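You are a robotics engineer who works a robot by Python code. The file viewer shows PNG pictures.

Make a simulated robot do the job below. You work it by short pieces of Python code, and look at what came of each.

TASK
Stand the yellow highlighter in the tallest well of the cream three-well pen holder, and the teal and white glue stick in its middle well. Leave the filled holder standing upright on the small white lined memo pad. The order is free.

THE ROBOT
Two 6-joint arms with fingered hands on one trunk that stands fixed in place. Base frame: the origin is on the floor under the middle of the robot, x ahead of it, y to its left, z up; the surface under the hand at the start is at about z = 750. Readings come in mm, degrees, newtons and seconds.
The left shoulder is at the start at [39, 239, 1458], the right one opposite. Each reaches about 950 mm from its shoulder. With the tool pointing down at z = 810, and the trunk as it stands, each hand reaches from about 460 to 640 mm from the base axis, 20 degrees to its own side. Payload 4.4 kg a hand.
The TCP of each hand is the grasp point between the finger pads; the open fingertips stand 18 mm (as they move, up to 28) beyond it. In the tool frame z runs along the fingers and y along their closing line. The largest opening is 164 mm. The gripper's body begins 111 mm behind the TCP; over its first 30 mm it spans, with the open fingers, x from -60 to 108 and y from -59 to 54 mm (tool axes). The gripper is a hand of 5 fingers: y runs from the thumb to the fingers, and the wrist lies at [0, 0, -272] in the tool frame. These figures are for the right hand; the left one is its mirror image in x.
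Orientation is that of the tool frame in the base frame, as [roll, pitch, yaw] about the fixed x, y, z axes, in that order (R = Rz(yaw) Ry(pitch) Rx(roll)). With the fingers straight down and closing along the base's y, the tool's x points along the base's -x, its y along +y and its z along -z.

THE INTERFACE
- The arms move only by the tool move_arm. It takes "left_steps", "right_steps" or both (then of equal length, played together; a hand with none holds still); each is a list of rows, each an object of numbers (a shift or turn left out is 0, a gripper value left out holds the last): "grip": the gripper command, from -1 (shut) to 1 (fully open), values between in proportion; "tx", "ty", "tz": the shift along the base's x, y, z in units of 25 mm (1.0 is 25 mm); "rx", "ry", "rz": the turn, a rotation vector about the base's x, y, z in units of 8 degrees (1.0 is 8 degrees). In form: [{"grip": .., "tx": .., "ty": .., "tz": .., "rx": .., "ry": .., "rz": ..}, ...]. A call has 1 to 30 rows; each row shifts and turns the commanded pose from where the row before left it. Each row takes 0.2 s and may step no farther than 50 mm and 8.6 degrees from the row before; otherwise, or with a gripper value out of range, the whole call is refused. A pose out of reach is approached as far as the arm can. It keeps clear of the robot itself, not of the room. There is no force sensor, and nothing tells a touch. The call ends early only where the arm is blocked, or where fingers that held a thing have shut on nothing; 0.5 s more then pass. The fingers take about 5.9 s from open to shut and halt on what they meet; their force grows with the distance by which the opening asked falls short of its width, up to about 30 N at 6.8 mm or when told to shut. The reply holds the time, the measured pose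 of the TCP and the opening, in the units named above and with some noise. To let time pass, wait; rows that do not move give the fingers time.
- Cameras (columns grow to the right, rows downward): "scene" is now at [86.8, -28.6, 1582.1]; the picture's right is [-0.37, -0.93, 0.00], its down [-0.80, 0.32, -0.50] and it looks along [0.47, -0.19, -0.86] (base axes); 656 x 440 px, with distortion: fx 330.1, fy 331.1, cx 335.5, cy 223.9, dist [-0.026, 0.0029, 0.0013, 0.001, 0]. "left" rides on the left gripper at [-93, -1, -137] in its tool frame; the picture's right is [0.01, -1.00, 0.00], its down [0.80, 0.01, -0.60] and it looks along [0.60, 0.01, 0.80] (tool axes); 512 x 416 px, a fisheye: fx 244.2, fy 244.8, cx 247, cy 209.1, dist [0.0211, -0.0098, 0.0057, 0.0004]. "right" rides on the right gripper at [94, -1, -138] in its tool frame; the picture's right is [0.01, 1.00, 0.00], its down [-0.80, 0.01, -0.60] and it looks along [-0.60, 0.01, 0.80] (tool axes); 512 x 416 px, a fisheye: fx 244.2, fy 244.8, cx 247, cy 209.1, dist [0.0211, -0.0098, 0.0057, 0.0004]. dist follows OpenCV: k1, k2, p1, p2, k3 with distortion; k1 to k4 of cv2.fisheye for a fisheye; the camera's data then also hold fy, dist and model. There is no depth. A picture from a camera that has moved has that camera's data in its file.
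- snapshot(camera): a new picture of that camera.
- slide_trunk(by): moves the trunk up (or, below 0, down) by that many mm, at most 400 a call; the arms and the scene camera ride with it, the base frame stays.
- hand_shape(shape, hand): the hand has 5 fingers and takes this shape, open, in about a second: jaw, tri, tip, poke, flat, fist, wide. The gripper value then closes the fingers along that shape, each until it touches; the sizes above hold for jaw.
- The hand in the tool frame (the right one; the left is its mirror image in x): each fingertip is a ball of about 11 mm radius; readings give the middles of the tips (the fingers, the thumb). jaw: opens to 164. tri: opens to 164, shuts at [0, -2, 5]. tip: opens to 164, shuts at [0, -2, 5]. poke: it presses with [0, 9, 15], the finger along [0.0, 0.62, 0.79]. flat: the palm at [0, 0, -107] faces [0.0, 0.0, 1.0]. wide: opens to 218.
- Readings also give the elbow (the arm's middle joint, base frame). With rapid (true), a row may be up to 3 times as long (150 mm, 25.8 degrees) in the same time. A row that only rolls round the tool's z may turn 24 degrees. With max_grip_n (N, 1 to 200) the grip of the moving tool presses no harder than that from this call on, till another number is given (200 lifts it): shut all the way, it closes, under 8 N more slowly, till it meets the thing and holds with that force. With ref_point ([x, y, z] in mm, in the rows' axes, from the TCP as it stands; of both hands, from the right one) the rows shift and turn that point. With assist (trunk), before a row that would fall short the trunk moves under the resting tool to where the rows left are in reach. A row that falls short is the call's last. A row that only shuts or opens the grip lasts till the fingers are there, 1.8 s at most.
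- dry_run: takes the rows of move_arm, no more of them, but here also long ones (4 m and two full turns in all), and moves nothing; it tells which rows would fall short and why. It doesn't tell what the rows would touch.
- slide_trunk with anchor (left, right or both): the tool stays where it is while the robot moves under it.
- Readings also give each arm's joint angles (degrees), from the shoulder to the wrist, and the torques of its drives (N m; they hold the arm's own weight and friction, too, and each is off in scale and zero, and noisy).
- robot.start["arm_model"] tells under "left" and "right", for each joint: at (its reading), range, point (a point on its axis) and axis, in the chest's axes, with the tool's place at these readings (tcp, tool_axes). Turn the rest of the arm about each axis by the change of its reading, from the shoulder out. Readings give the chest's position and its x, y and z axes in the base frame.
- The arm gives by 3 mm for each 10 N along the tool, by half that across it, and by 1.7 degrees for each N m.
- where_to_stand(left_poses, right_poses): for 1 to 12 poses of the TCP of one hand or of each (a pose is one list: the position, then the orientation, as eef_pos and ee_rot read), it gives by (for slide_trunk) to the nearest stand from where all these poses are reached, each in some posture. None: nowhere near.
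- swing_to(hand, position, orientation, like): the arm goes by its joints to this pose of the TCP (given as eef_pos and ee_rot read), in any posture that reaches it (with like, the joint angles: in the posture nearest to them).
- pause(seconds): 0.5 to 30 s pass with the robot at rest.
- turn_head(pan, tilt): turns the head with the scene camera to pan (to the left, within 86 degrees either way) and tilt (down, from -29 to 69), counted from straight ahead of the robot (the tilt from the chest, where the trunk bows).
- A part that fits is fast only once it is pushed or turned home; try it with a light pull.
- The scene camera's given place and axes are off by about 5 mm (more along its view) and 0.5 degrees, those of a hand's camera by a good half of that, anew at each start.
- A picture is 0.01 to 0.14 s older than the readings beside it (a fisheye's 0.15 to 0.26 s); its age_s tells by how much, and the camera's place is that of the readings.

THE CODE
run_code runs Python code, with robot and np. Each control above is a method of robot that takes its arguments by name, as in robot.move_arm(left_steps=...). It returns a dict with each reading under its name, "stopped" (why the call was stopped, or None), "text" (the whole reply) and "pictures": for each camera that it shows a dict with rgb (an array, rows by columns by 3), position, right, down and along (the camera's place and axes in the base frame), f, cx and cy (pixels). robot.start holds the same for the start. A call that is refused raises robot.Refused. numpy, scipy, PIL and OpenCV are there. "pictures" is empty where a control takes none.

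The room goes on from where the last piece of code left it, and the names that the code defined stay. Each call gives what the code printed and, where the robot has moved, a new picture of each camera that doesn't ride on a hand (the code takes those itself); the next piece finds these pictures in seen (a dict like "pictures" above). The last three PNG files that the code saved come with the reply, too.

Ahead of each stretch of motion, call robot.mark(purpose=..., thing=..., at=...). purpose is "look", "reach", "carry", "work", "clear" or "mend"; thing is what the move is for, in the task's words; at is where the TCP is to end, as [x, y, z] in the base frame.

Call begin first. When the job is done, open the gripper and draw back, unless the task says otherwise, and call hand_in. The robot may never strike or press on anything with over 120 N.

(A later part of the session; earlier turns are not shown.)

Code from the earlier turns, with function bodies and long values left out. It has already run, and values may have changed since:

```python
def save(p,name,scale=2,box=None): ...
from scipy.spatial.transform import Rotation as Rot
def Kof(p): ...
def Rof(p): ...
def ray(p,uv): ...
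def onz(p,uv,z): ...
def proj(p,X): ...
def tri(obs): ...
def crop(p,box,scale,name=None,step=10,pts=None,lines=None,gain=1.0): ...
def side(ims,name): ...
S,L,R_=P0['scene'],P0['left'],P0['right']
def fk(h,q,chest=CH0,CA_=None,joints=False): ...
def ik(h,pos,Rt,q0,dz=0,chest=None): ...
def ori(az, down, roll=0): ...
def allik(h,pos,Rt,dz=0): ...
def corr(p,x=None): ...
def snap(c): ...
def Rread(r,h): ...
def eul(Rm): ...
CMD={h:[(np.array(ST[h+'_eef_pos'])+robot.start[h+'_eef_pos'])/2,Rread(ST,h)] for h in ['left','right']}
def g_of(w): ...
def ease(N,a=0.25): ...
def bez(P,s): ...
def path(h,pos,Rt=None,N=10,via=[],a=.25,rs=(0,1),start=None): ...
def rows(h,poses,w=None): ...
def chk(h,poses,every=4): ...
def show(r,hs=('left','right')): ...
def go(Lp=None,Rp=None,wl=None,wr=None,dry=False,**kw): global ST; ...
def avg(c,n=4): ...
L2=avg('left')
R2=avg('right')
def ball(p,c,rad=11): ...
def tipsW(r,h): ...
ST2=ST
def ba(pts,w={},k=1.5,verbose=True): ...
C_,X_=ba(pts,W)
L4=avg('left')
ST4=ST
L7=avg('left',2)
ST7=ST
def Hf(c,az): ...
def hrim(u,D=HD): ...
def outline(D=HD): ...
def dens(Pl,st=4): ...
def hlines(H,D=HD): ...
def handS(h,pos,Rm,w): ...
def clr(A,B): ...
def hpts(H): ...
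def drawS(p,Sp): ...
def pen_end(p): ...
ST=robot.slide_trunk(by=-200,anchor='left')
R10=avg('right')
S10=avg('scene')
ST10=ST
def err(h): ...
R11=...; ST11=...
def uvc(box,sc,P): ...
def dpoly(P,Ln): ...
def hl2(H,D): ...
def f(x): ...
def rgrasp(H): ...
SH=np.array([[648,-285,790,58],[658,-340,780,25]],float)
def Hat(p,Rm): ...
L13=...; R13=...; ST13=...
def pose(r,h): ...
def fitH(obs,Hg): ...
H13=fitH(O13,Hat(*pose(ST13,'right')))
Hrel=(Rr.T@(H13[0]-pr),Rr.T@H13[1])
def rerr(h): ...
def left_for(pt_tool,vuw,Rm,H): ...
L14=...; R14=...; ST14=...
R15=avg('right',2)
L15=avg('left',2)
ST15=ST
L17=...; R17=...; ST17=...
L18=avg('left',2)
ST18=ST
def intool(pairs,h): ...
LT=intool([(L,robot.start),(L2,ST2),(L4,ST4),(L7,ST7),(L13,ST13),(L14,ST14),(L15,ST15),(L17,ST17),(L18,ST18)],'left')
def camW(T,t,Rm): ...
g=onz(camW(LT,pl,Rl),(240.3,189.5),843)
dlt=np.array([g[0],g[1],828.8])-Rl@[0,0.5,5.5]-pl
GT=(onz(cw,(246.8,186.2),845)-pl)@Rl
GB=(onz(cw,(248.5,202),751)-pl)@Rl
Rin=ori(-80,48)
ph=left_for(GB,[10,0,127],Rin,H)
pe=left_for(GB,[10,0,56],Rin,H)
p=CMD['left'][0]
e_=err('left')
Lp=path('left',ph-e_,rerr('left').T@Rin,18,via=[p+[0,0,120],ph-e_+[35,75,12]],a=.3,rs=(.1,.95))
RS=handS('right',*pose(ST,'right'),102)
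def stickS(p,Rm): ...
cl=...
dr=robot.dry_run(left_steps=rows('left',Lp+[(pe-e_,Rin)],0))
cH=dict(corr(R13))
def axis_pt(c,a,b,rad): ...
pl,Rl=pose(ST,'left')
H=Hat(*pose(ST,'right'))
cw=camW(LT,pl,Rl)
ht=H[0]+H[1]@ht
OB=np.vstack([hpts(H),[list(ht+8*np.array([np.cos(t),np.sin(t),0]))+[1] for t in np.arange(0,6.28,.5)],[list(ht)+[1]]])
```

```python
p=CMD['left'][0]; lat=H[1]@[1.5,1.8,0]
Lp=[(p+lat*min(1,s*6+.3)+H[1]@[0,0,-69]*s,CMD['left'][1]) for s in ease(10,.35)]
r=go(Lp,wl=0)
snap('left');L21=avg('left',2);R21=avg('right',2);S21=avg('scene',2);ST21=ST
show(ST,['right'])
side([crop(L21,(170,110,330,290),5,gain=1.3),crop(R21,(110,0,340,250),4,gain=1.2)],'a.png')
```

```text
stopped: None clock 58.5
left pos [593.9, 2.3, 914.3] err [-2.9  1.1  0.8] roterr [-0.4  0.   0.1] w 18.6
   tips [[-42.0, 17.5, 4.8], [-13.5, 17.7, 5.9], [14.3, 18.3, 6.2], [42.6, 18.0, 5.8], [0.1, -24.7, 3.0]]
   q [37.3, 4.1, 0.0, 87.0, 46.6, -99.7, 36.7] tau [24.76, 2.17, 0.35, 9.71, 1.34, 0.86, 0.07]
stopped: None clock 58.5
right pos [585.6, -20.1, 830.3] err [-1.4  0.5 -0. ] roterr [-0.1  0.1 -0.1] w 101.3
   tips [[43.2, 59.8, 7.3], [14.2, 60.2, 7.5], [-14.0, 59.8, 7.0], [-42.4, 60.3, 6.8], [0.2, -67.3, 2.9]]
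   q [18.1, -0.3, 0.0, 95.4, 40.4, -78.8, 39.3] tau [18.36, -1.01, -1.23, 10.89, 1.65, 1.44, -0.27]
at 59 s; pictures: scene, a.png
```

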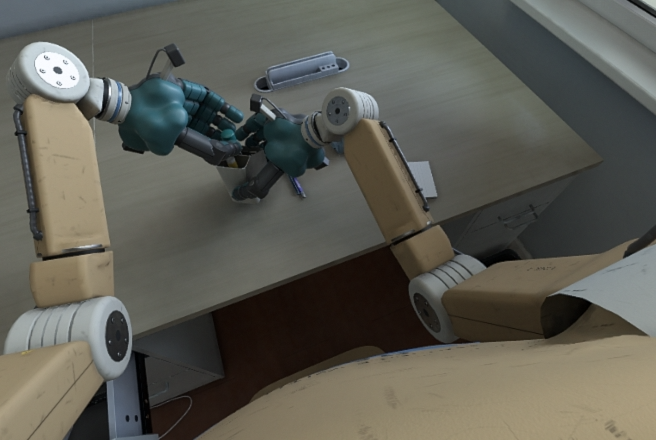

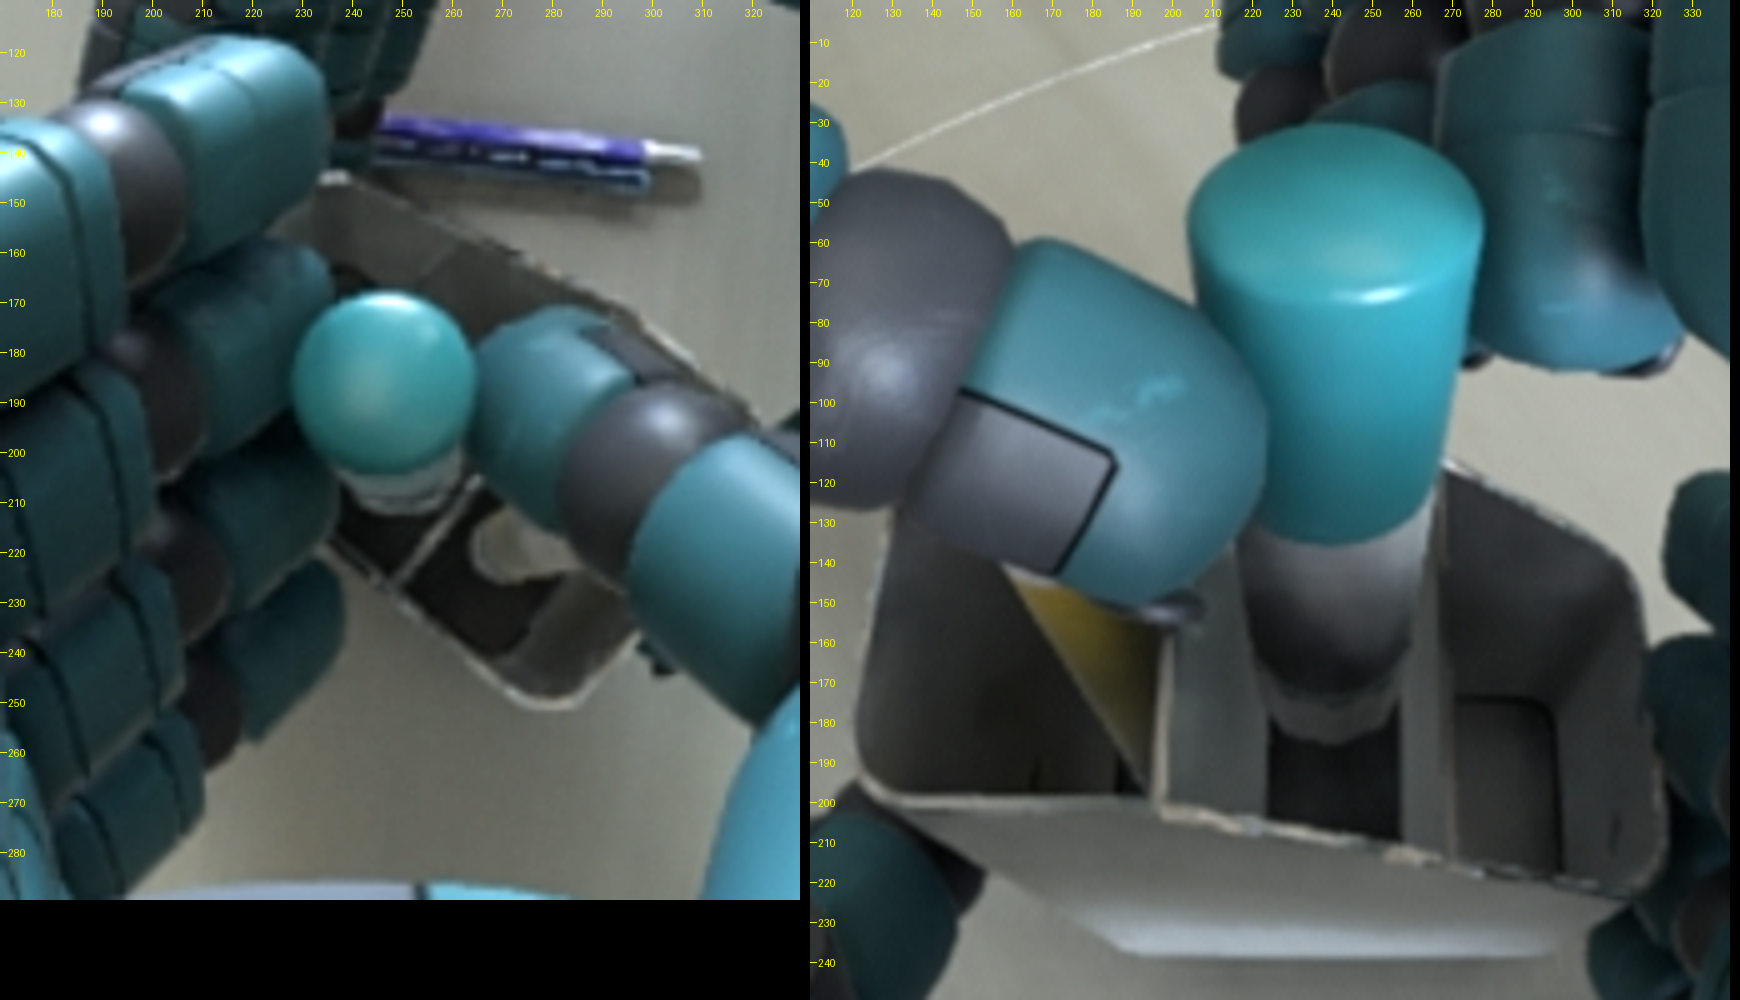

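```python
robot.mark(purpose="clear",thing="teal and white glue stick",at=list(ST['left_eef_pos']))
r=go([tuple(CMD['left'])],wl=34)
snap('left');L22=avg('left',2);R22=avg('right',2);S22=avg('scene',2);ST22=ST
side([crop(L22,(170,110,330,290),5,gain=1.3),crop(R22,(110,0,340,250),4,gain=1.2)],'a.png')
PAD=np.array([X_[k] for k in ('pad_FL','pad_FR','pad_NR','pad_NL','pad_FL')])
side([crop(S10,(360,150,450,215),9,gain=1.4,lines=[proj(corr(S10),PAD)]),crop(S22,(360,150,450,215),9,gain=1.4,lines=[proj(corr(S22),PAD)])],'b.png')
```

```text
stopped: None clock 59.7
left pos [594.1, 1.8, 914.7] err [-2.7  0.6  1.2] roterr [-0.4  0.   0.1] w 34.1
   tips [[-42.9, 28.3, 7.1], [-14.1, 28.0, 7.5], [14.0, 27.9, 6.4], [43.2, 28.2, 7.1], [-0.4, -32.4, 2.7]]
   q [37.4, 4.0, 0.0, 87.0, 46.5, -99.7, 36.7] tau [24.86, 2.18, 0.45, 9.15, 1.39, 0.9, -0.05]
at 60 s; pictures: scene, a.png, b.png
```

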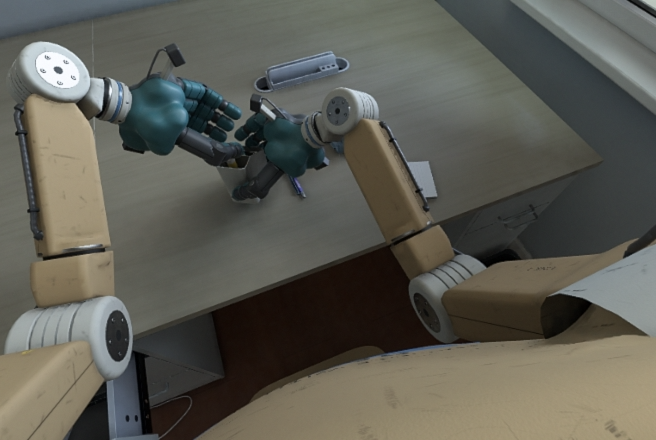

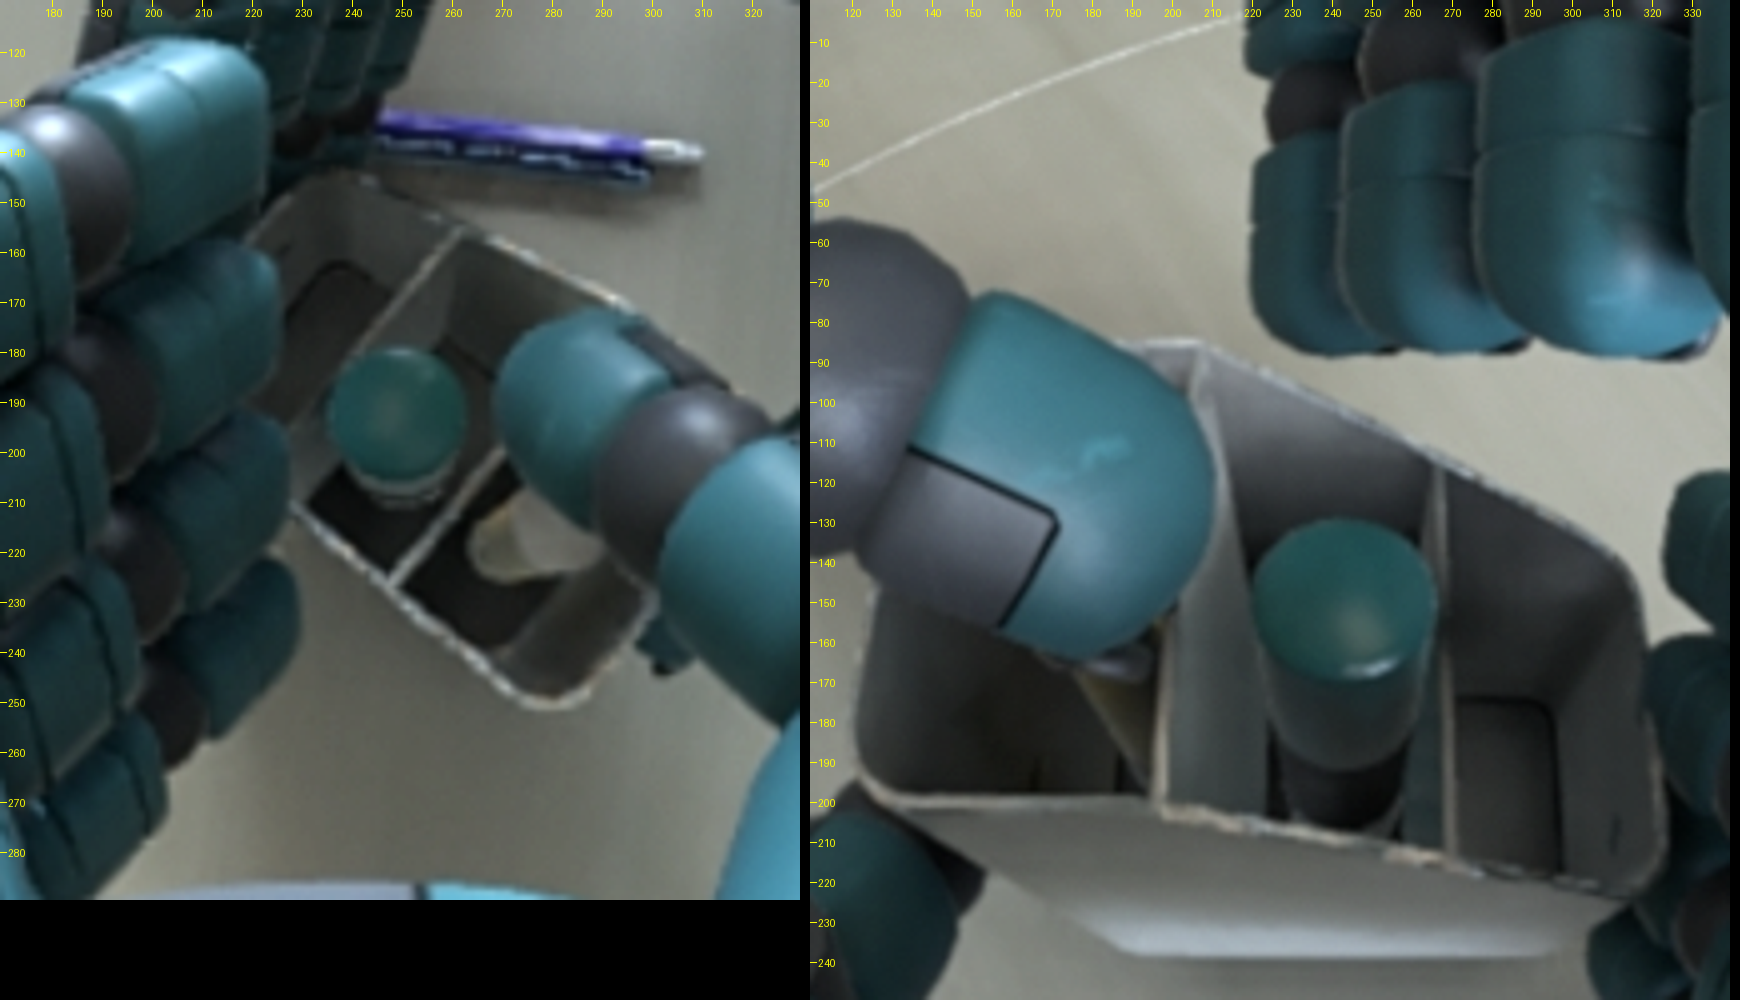

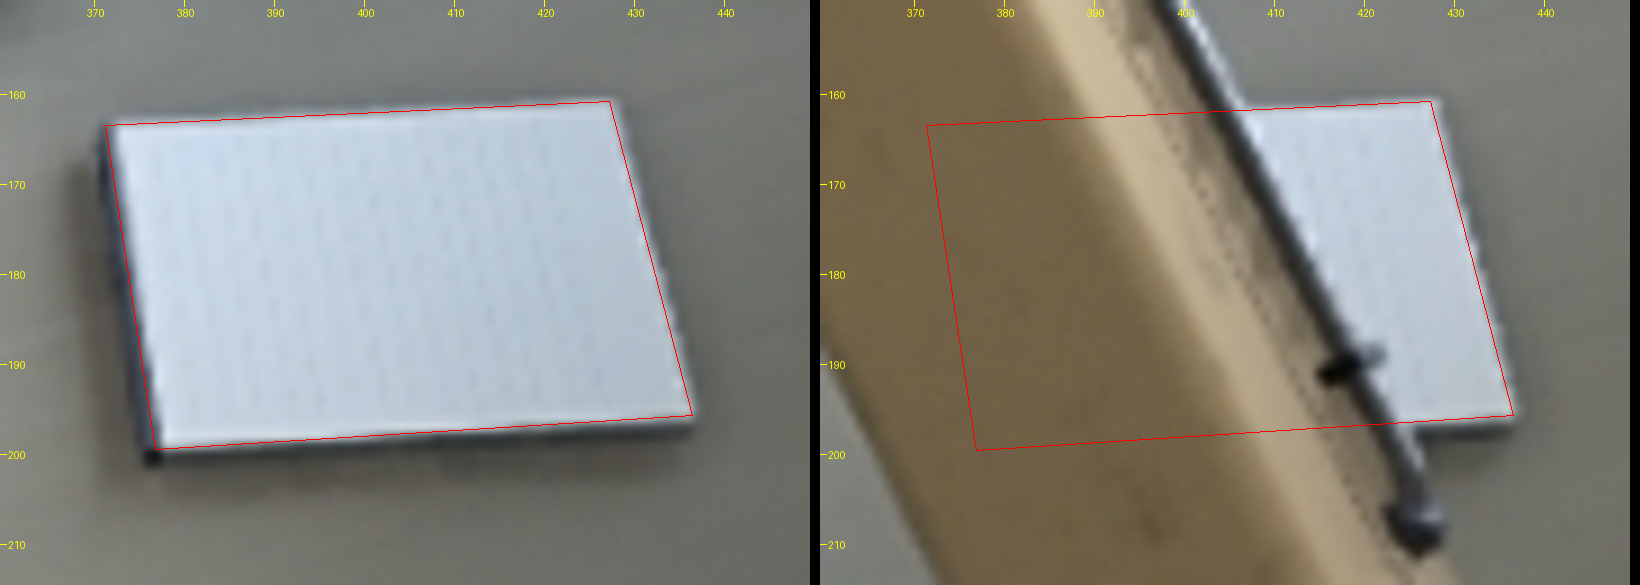

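```python
def right_for(Ht): 
    Rm=Ht[1]@Hrel[1].T; return Ht[0]-Rm@Hrel[0],Rm
PC=np.array([476.2,-348.8,759.]); 
pp,Rpd=right_for(Hf(PC+[0,0,15],-18.3)); pfin,_=right_for(Hf(PC,-18.3))
er=err('right'); el=err('left'); p=CMD['right'][0]; q=CMD['left'][0]
Rp=[tuple(CMD['right'])]*5+path('right',pp-er,rerr('right').T@Rpd,25,via=[[520,-110,850],[470,-270,850]],a=.3)
Lp=path('left',[570,160,1010],ori(-72,36),13,via=[q+[-5,30,65]],a=.3); Lp+=[Lp[-1]]*17
wl=[34]*4+[164]*26
cl=[]
for i,((p1,R1),(p2,R2_)) in enumerate(zip(Rp,Lp)):
    A=np.vstack([handS('right',p1+er,R1,102),hpts(Hat(p1+er,R1))]); cl.append((clr(A,SH),clr(A,handS('left',p2+el,R2_,min(164,34+max(0,i-3)*5.6))),(A[:,2]-A[:,3]).min()-760))
cl=np.array(cl); print(cl.T.round())
chk('right',Rp+[(pfin,Rpd)],6); chk('left',Lp[:13],6)
dr=robot.dry_run(left_steps=rows('left',Lp,wl),right_steps=rows('right',Rp,0)); print(dr['text'])
if 'every row is in reach' in dr['text'] and cl.min()>1.5 and cl[:,0].min()>20:
    robot.mark(purpose="carry",thing="filled cream three-well pen holder",at=pfin.tolist())
    r=go(Lp,Rp,wl=wl,wr=0)
    snap('left');L23=avg('left',3);R23=avg('right',3);S23=avg('scene',3);ST23=ST
    crop(R23,(80,30,440,300),3,'a.png',gain=1.2,lines=[proj(corr(R23),dens(PAD))],step=20)
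    save(L23,'b.png',2)
    crop(S23,(340,130,480,240),7,'c.png',gain=1.5,lines=[proj(corr(S23),PAD)])
```

```text
[[111. 111. 111. 111. 111. 111. 109. 105.  99.  92.  85.  79.  75.  75.
   72.  68.  59.  53.  53.  57.  66.  73.  76.  74.  73.  72.  73.  73.
   73.  73.]
 [ 10.  15.  20.  29.  44.  58.  71.  87. 108. 131. 153. 173. 190. 205.
  222. 239. 258. 277. 293. 307. 321. 334. 348. 359. 368. 376. 381. 385.
  388. 388.]
 [ 12.  12.  12.  12.  12.  13.  13.  14.  16.  17.  19.  21.  23.  25.
   26.  27.  27.  27.  27.  26.  25.  24.  22.  20.  18.  16.  15.  14.
   13.  13.]]
right 0 [587.  -20.6 830.3] [ 19.2   0.3   0.   94.4  41.  -79.7  40.6] 0.0
right 6 [584.  -24.7 831.2] [ 18.1   0.2   0.   96.   40.3 -79.7  41.6] 0.0
right 12 [541.6 -96.2 841.2] [  4.6   0.1   0.  115.   30.5 -77.6  55.3] 0.0
right 18 [ 493.2 -219.6  844.7] [ -9.8   4.8   0.  129.9  16.7 -70.4  77.7] 0.0
right 24 [ 470.4 -323.6  835.6] [-14.7   7.4   0.  131.9  -1.8 -67.4 101.8] 0.0
right 30 [ 467.3 -347.6  815.4] [-15.3   5.2   0.  128.7  -9.2 -65.  107.7] 0.0
left 0 [596.7   2.1 915.4] [  38.5    4.3    0.    85.4   47.  -100.1   37.4] 0.0
left 6 [586.1  64.9 975.4] [ 35.4  16.8   0.   95.5  63.2 -97.5  46.2] 0.0
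left 12 [ 570.  160. 1010.] [ 29.5  35.5   0.   99.3  83.4 -88.   47.7] 0.0
every row is in reach
left fingertips at the last pose, as now bent (base frame): [[604.0, 141.0, 1043.0], [598.0, 157.0, 1019.0], [593.0, 173.0, 997.0], [588.0, 189.0, 973.0], [538.0, 150.0, 1010.0]]
right fingertips at the last pose, as now bent (base frame): [[479.0, -414.0, 861.0], [461.0, -408.0, 838.0], [444.0, -403.0, 817.0], [427.0, -397.0, 794.0], [490.0, -284.0, 830.0]]
stopped: None clock 66.3
left pos [566.4, 161.3, 1013.0] err [-3.6  1.3  3. ] roterr [-0.4  0.2 -0. ] w 162.9
   tips [[-42.4, 93.4, 6.3], [-14.0, 92.8, 6.0], [13.6, 93.0, 5.9], [43.0, 93.0, 6.2], [0.8, -96.1, 3.7]]
   q [28.3, 36.0, 0.0, 100.5, 83.9, -86.6, 47.0] tau [21.64, 11.16, 1.1, 7.56, 1.43, 1.4, 0.0]
right pos [466.1, -347.5, 831.9] err [-2.7  0.5  1.2] roterr [-0.1  0.5 -0.1] w 101.3
   tips [[43.2, 59.8, 7.3], [14.2, 60.2, 7.5], [-14.0, 59.8, 7.0], [-42.4, 60.3, 6.8], [0.2, -67.3, 2.9]]
   q [-15.1, 6.0, 0.0, 130.1, -8.7, -65.6, 108.3] tau [6.0, 1.97, -1.45, 12.16, -0.78, 2.12, -0.38]
at 66 s; pictures: scene, a.png, b.png, c.png
```

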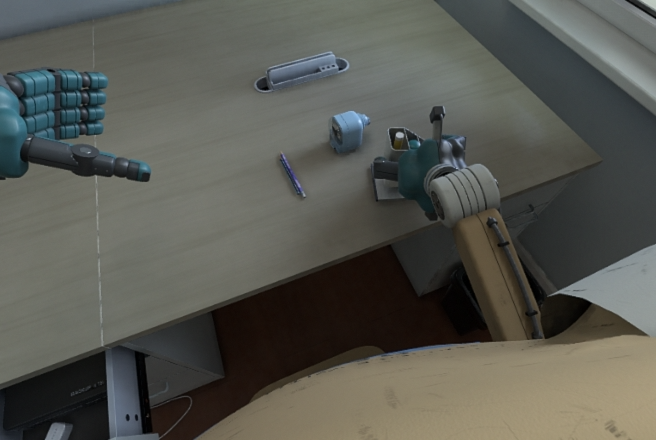

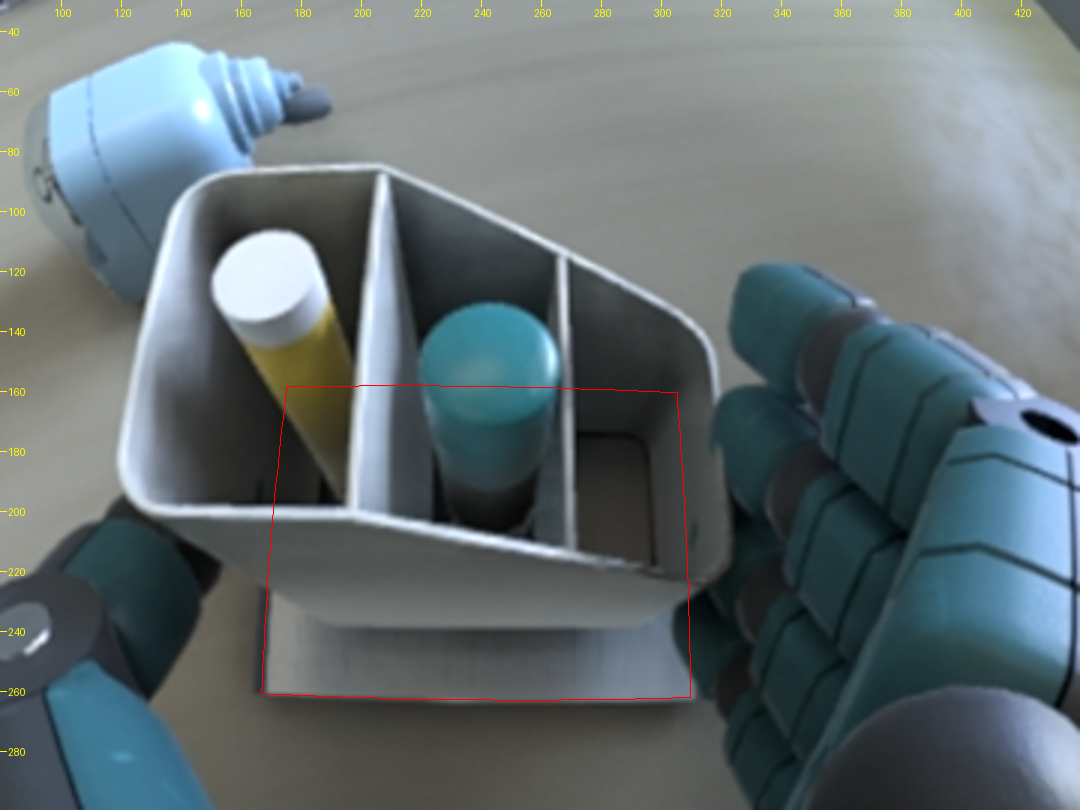

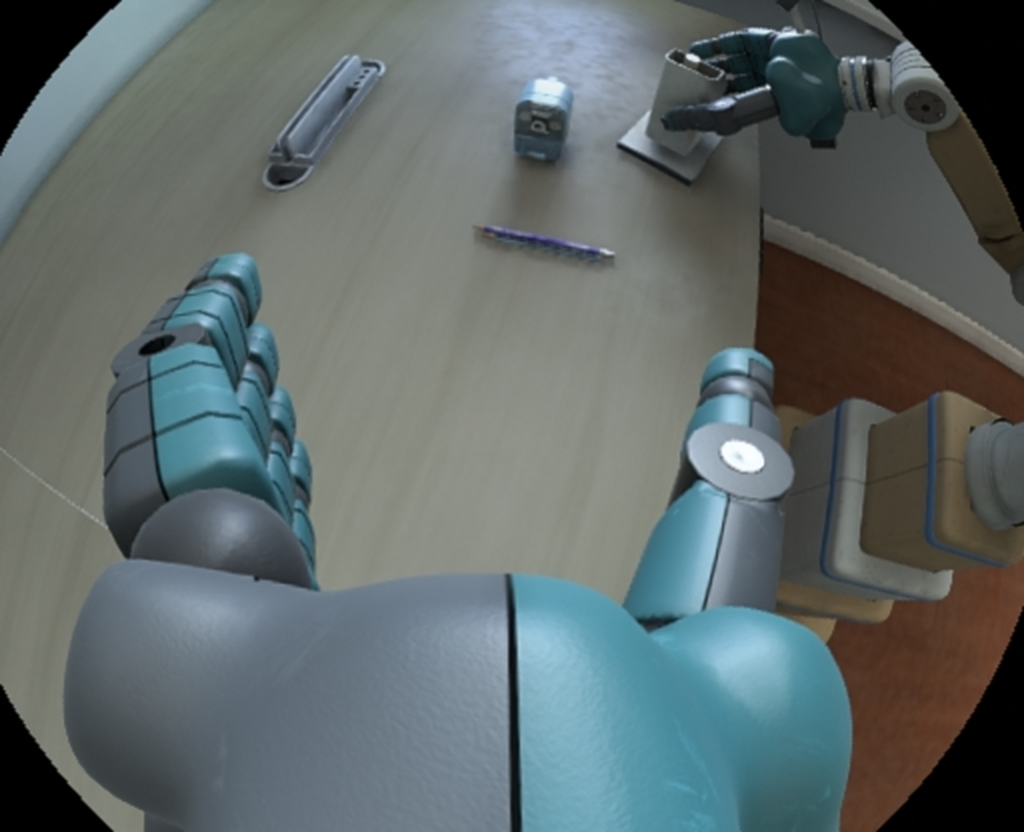

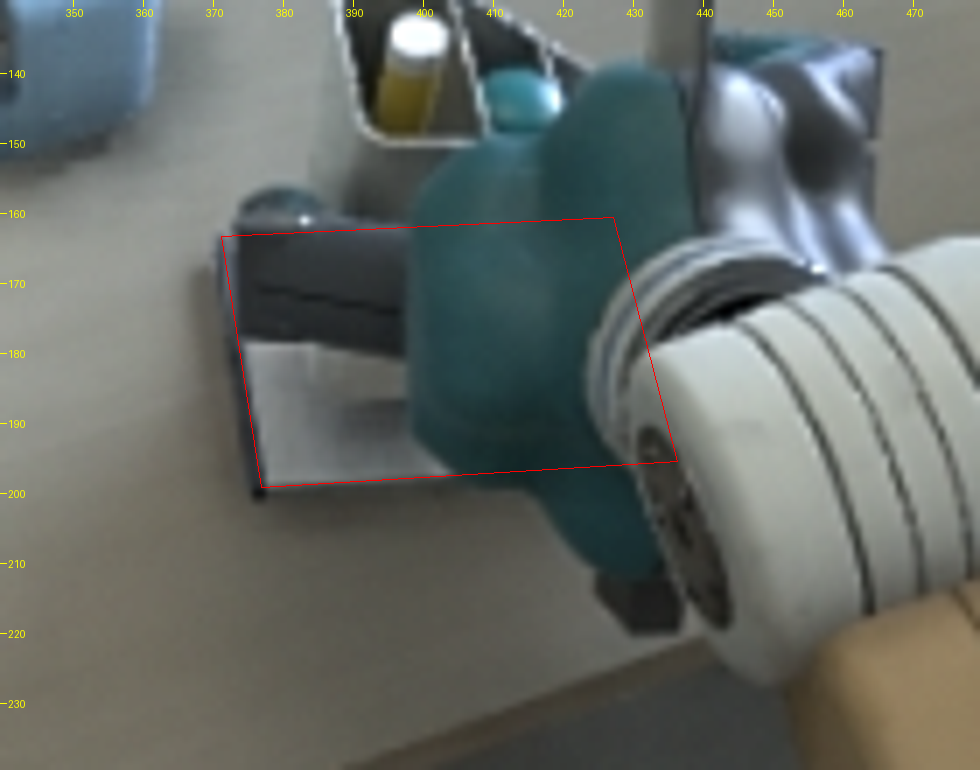

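```python
H=Hat(*pose(ST,'right')); print(H[0],eul(H[1]))
Rp=path('right',CMD['right'][0]+[1,0,758.3-H[0][2]],rerr('right').T@Rpd,6,a=.45)
r=go(None,Rp,wr=0)
snap('left');L24=avg('left',3);R24=avg('right',3);ST24=ST
H=Hat(*pose(ST,'right')); print(H[0],eul(H[1]))
side([crop(R24,(100,60,380,290),3,gain=1.2,step=20),crop(L24,(300,15,385,100),8,gain=1.4)],'a.png')
```

```text
[ 474.5 -348.7  775.4] [ -0.2   0.4 -18.3]
stopped: None clock 67.6
right pos [468.4, -346.2, 817.0] err [-1.4  1.8  3.4] roterr [-0.   0.3  0.1] w 101.2
   tips [[43.2, 59.8, 7.3], [14.2, 60.2, 7.5], [-14.0, 59.8, 7.0], [-42.4, 60.3, 6.8], [0.2, -67.3, 2.9]]
   q [-16.1, 5.1, 0.0, 127.6, -9.2, -61.5, 108.3] tau [5.87, 2.64, -1.03, 9.59, -0.08, 1.35, -0.21]
[ 477.5 -347.3  760.6] [  0.1  -0.2 -18.1]
at 68 s; pictures: scene, a.png
```

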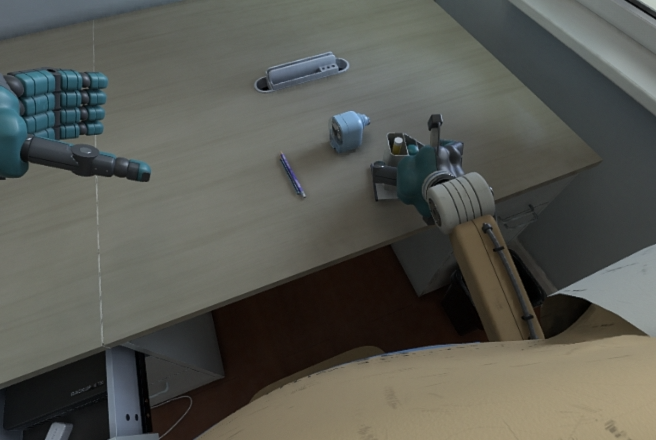

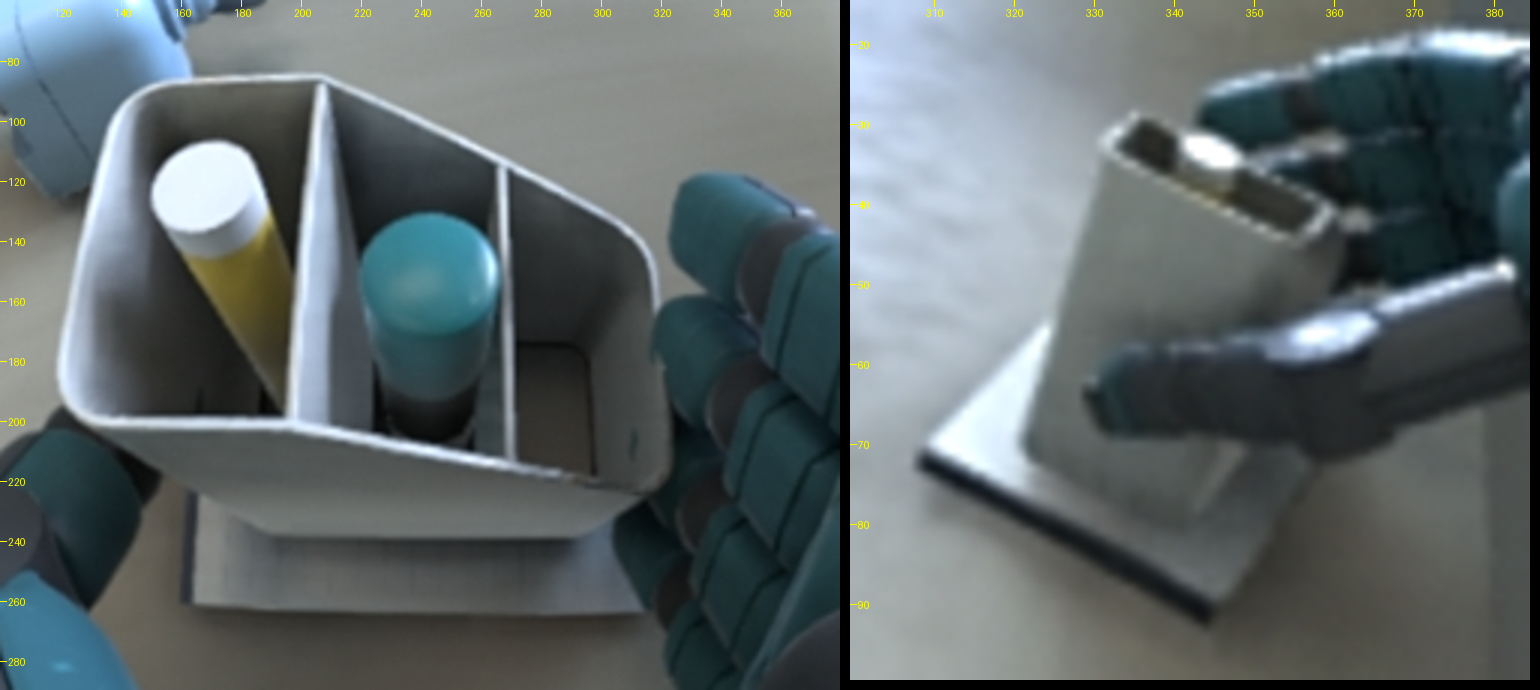

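```python
p,Rm=CMD['right']; er=err('right')-[0,0,2]
H=Hat(*pose(ST,'right')); HP=np.vstack([hpts((H[0]-[0,0,k],H[1])) for k in (0,15,30,45)]); HP=HP[HP[:,2]>758]
Ro=[(p+[0,0,1.0],Rm),(p+[0,0,2],Rm),(p+[0,0,2.5],Rm),(p+[0,0,3],Rm),(p+[0,0,4],Rm)]
Rb=path('right',[445,-372,975],ori(-22,44,180),12,via=[p+[-18,5,95]],a=.3,start=Ro[-1])
print(np.array([clr(handS('right',p1+er,R1,min(164,101+5.6*i)),HP) for i,(p1,R1) in enumerate(Ro+Rb)]).round())
chk('right',Ro+Rb,4)
print(robot.dry_run(right_steps=rows('right',Ro+Rb,164))['text'])
```

```text
[-2.  0.  2.  4.  5.  7.  8. 10. 11. 14. 23. 36. 50. 64. 74. 80. 82.]
right 0 [ 469.8 -348.   814.6] [-15.3   5.9   0.  127.2  -8.9 -63.  108.5] 0.0
right 4 [ 469.8 -348.   817.6] [-15.1   6.    0.  127.6  -8.8 -63.6 108.6] 0.0
right 8 [ 461.1 -347.7  863.7] [-12.1   8.7   0.  134.9  -7.6 -75.7 110. ] 0.0
right 12 [ 449.3 -359.1  938.3] [ -3.1  23.2   0.  143.8   1.1 -97.2 121.2] 0.0
right 13 [ 447.2 -364.1  954.8] [  -0.1   28.8    0.   144.     5.7 -101.1  126.1] 5.6
right 14 [ 445.9 -368.3  966.2] [   1.9   33.4    0.   144.     9.8 -103.4  130.1] 9.1
right 15 [ 445.2 -371.1  972.8] [   3.    36.3    0.   144.    12.6 -104.4  132.7] 10.6
right 16 [ 445. -372.  975.] [   3.4   37.4    0.   144.    13.6 -104.7  133.6] 11.0
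right hand would fall short: row 14, 15, 16 (row 14: joint 3 at its end (1 is at the shoulder); short by 19.0 mm and 1.0 degrees; the last pose is in reach with the trunk moved by 50.0 mm; with assist the robot looks for a place from which the rows are in reach)
right fingertips at the last pose, as now bent (base frame): [[453.0, -439.0, 1002.0], [434.0, -432.0, 981.0], [416.0, -425.0, 961.0], [397.0, -417.0, 940.0], [470.0, -309.0, 974.0]]
at 68 s; pictures: scene
```

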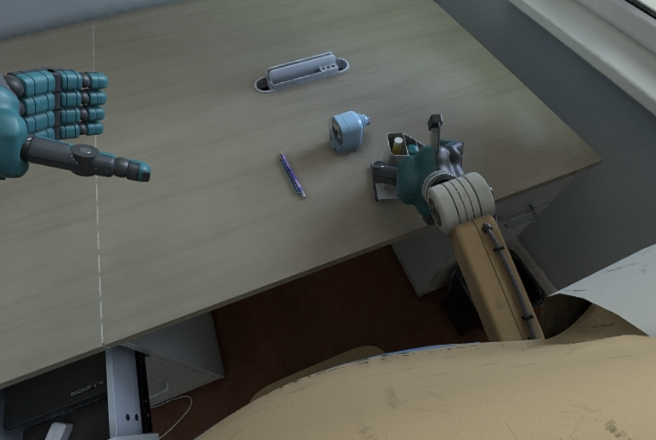

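```python
Ro=[(p,Rm)]
Rb=path('right',[492,-395,1000],ori(-19,41,180),13,via=[p+[-10,3,120]],a=.3)
print(np.array([clr(handS('right',p1+er,R1,min(164,126+5.6*max(0,i-1))),HP) for i,(p1,R1) in enumerate(Ro+Rb)]).round())
chk('right',Ro+Rb,4)
wr=[126]+[164]*13
dr=robot.dry_run(right_steps=rows('right',Ro+Rb,wr)); print(dr['text'])
if 'every row is in reach' in dr['text']:
    robot.mark(purpose="clear",thing="filled cream three-well pen holder",at=[492,-395,1000])
    r=go(None,Ro+Rb,wr=wr)
    snap('left');L25=avg('left',3);R25=avg('right',3);S25=avg('scene',3)
    save(R25,'a.png',2)
    side([crop(S25,(310,100,460,220),6,gain=1.4),crop(L25,(300,15,385,100),8,gain=1.4)],'b.png')
```

```text
[  6.   6.   8.   9.   9.  16.  28.  44.  60.  76.  90. 100. 105. 107.]
right 0 [ 469.8 -348.   813.6] [-15.3   5.8   0.  127.   -8.9 -62.8 108.5] 0.0
right 4 [ 467.4 -349.3  864.9] [-11.8   9.9   0.  134.2  -6.7 -74.3 110.4] 0.0
right 8 [ 475.1 -367.4  949.4] [ -1.3  29.1   0.  141.    5.5 -93.  124.2] 0.0
right 12 [ 491.1 -393.6  998.1] [  5.3  48.7   0.  139.8  21.4 -95.4 138.7] 0.0
right 13 [ 492. -395. 1000.] [  5.5  49.6   0.  139.6  22.1 -95.2 139.3] 0.0
every row is in reach
right fingertips at the last pose, as now bent (base frame): [[502.0, -461.0, 1029.0], [484.0, -455.0, 1007.0], [467.0, -449.0, 986.0], [449.0, -443.0, 964.0], [514.0, -331.0, 999.0]]
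stopped: None clock 72.5
right pos [489.3, -393.9, 1001.6] err [-2.7  1.1  1.6] roterr [0.2 0.  0.1] w 163.7
   tips [[44.0, 94.5, 6.9], [14.2, 93.8, 7.9], [-13.6, 94.0, 7.9], [-43.0, 93.5, 7.3], [-0.1, -96.8, 3.0]]
   q [3.8, 49.7, 0.0, 141.6, 20.8, -94.2, 140.4] tau [11.16, 10.86, -0.68, 5.16, -1.69, 0.97, -0.22]
at 72 s; pictures: scene, a.png, b.png
```

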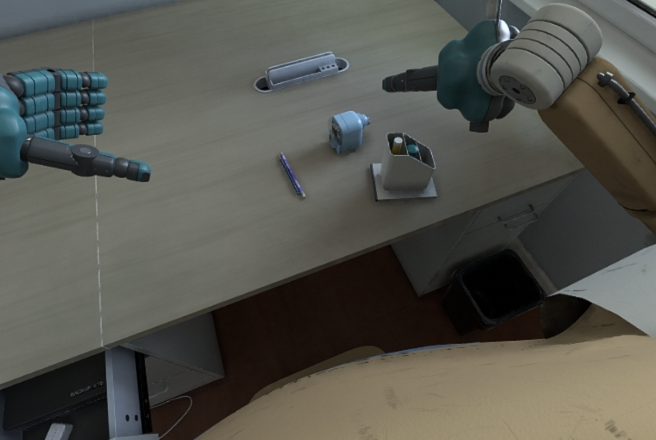

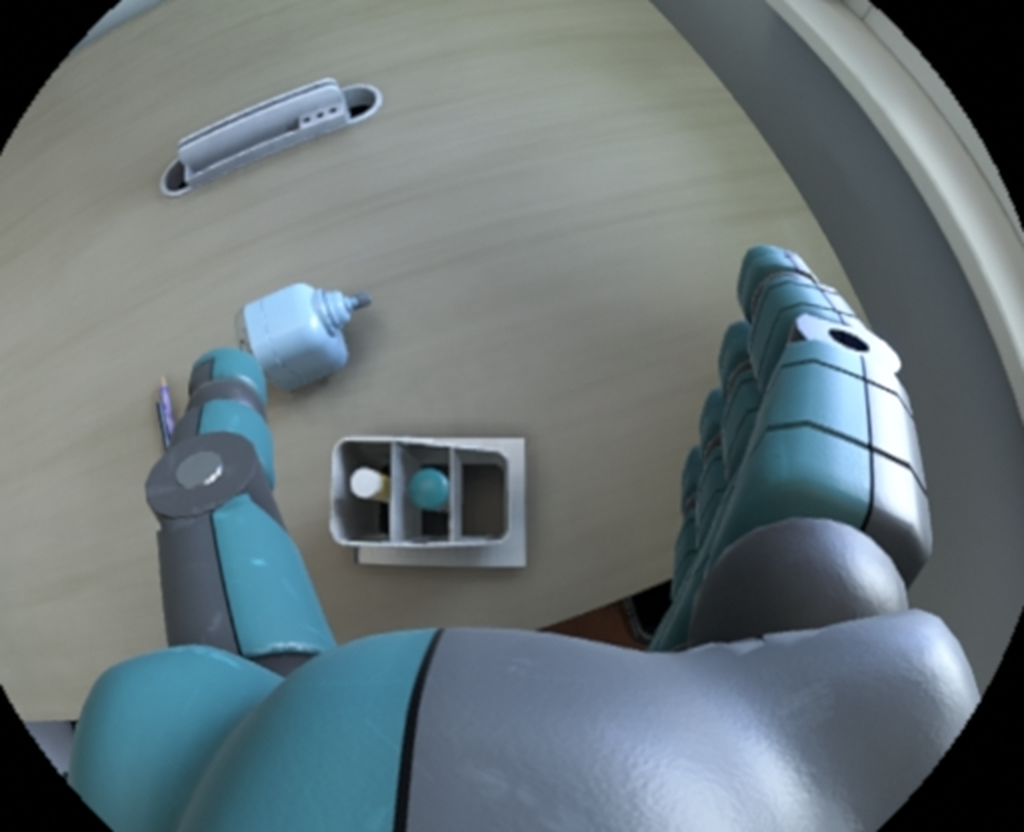

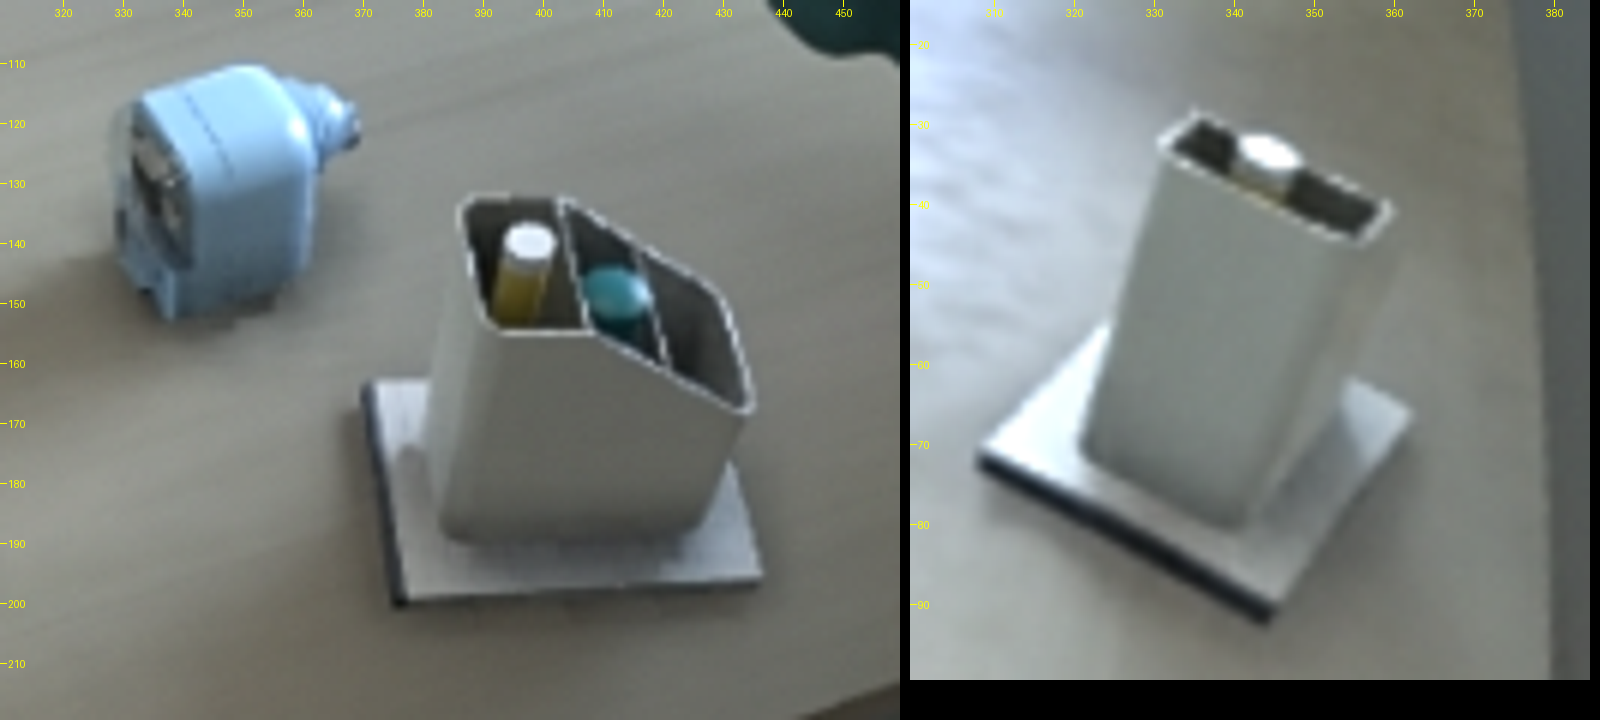

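Request:
hand_in()

```text
Handed in.
```

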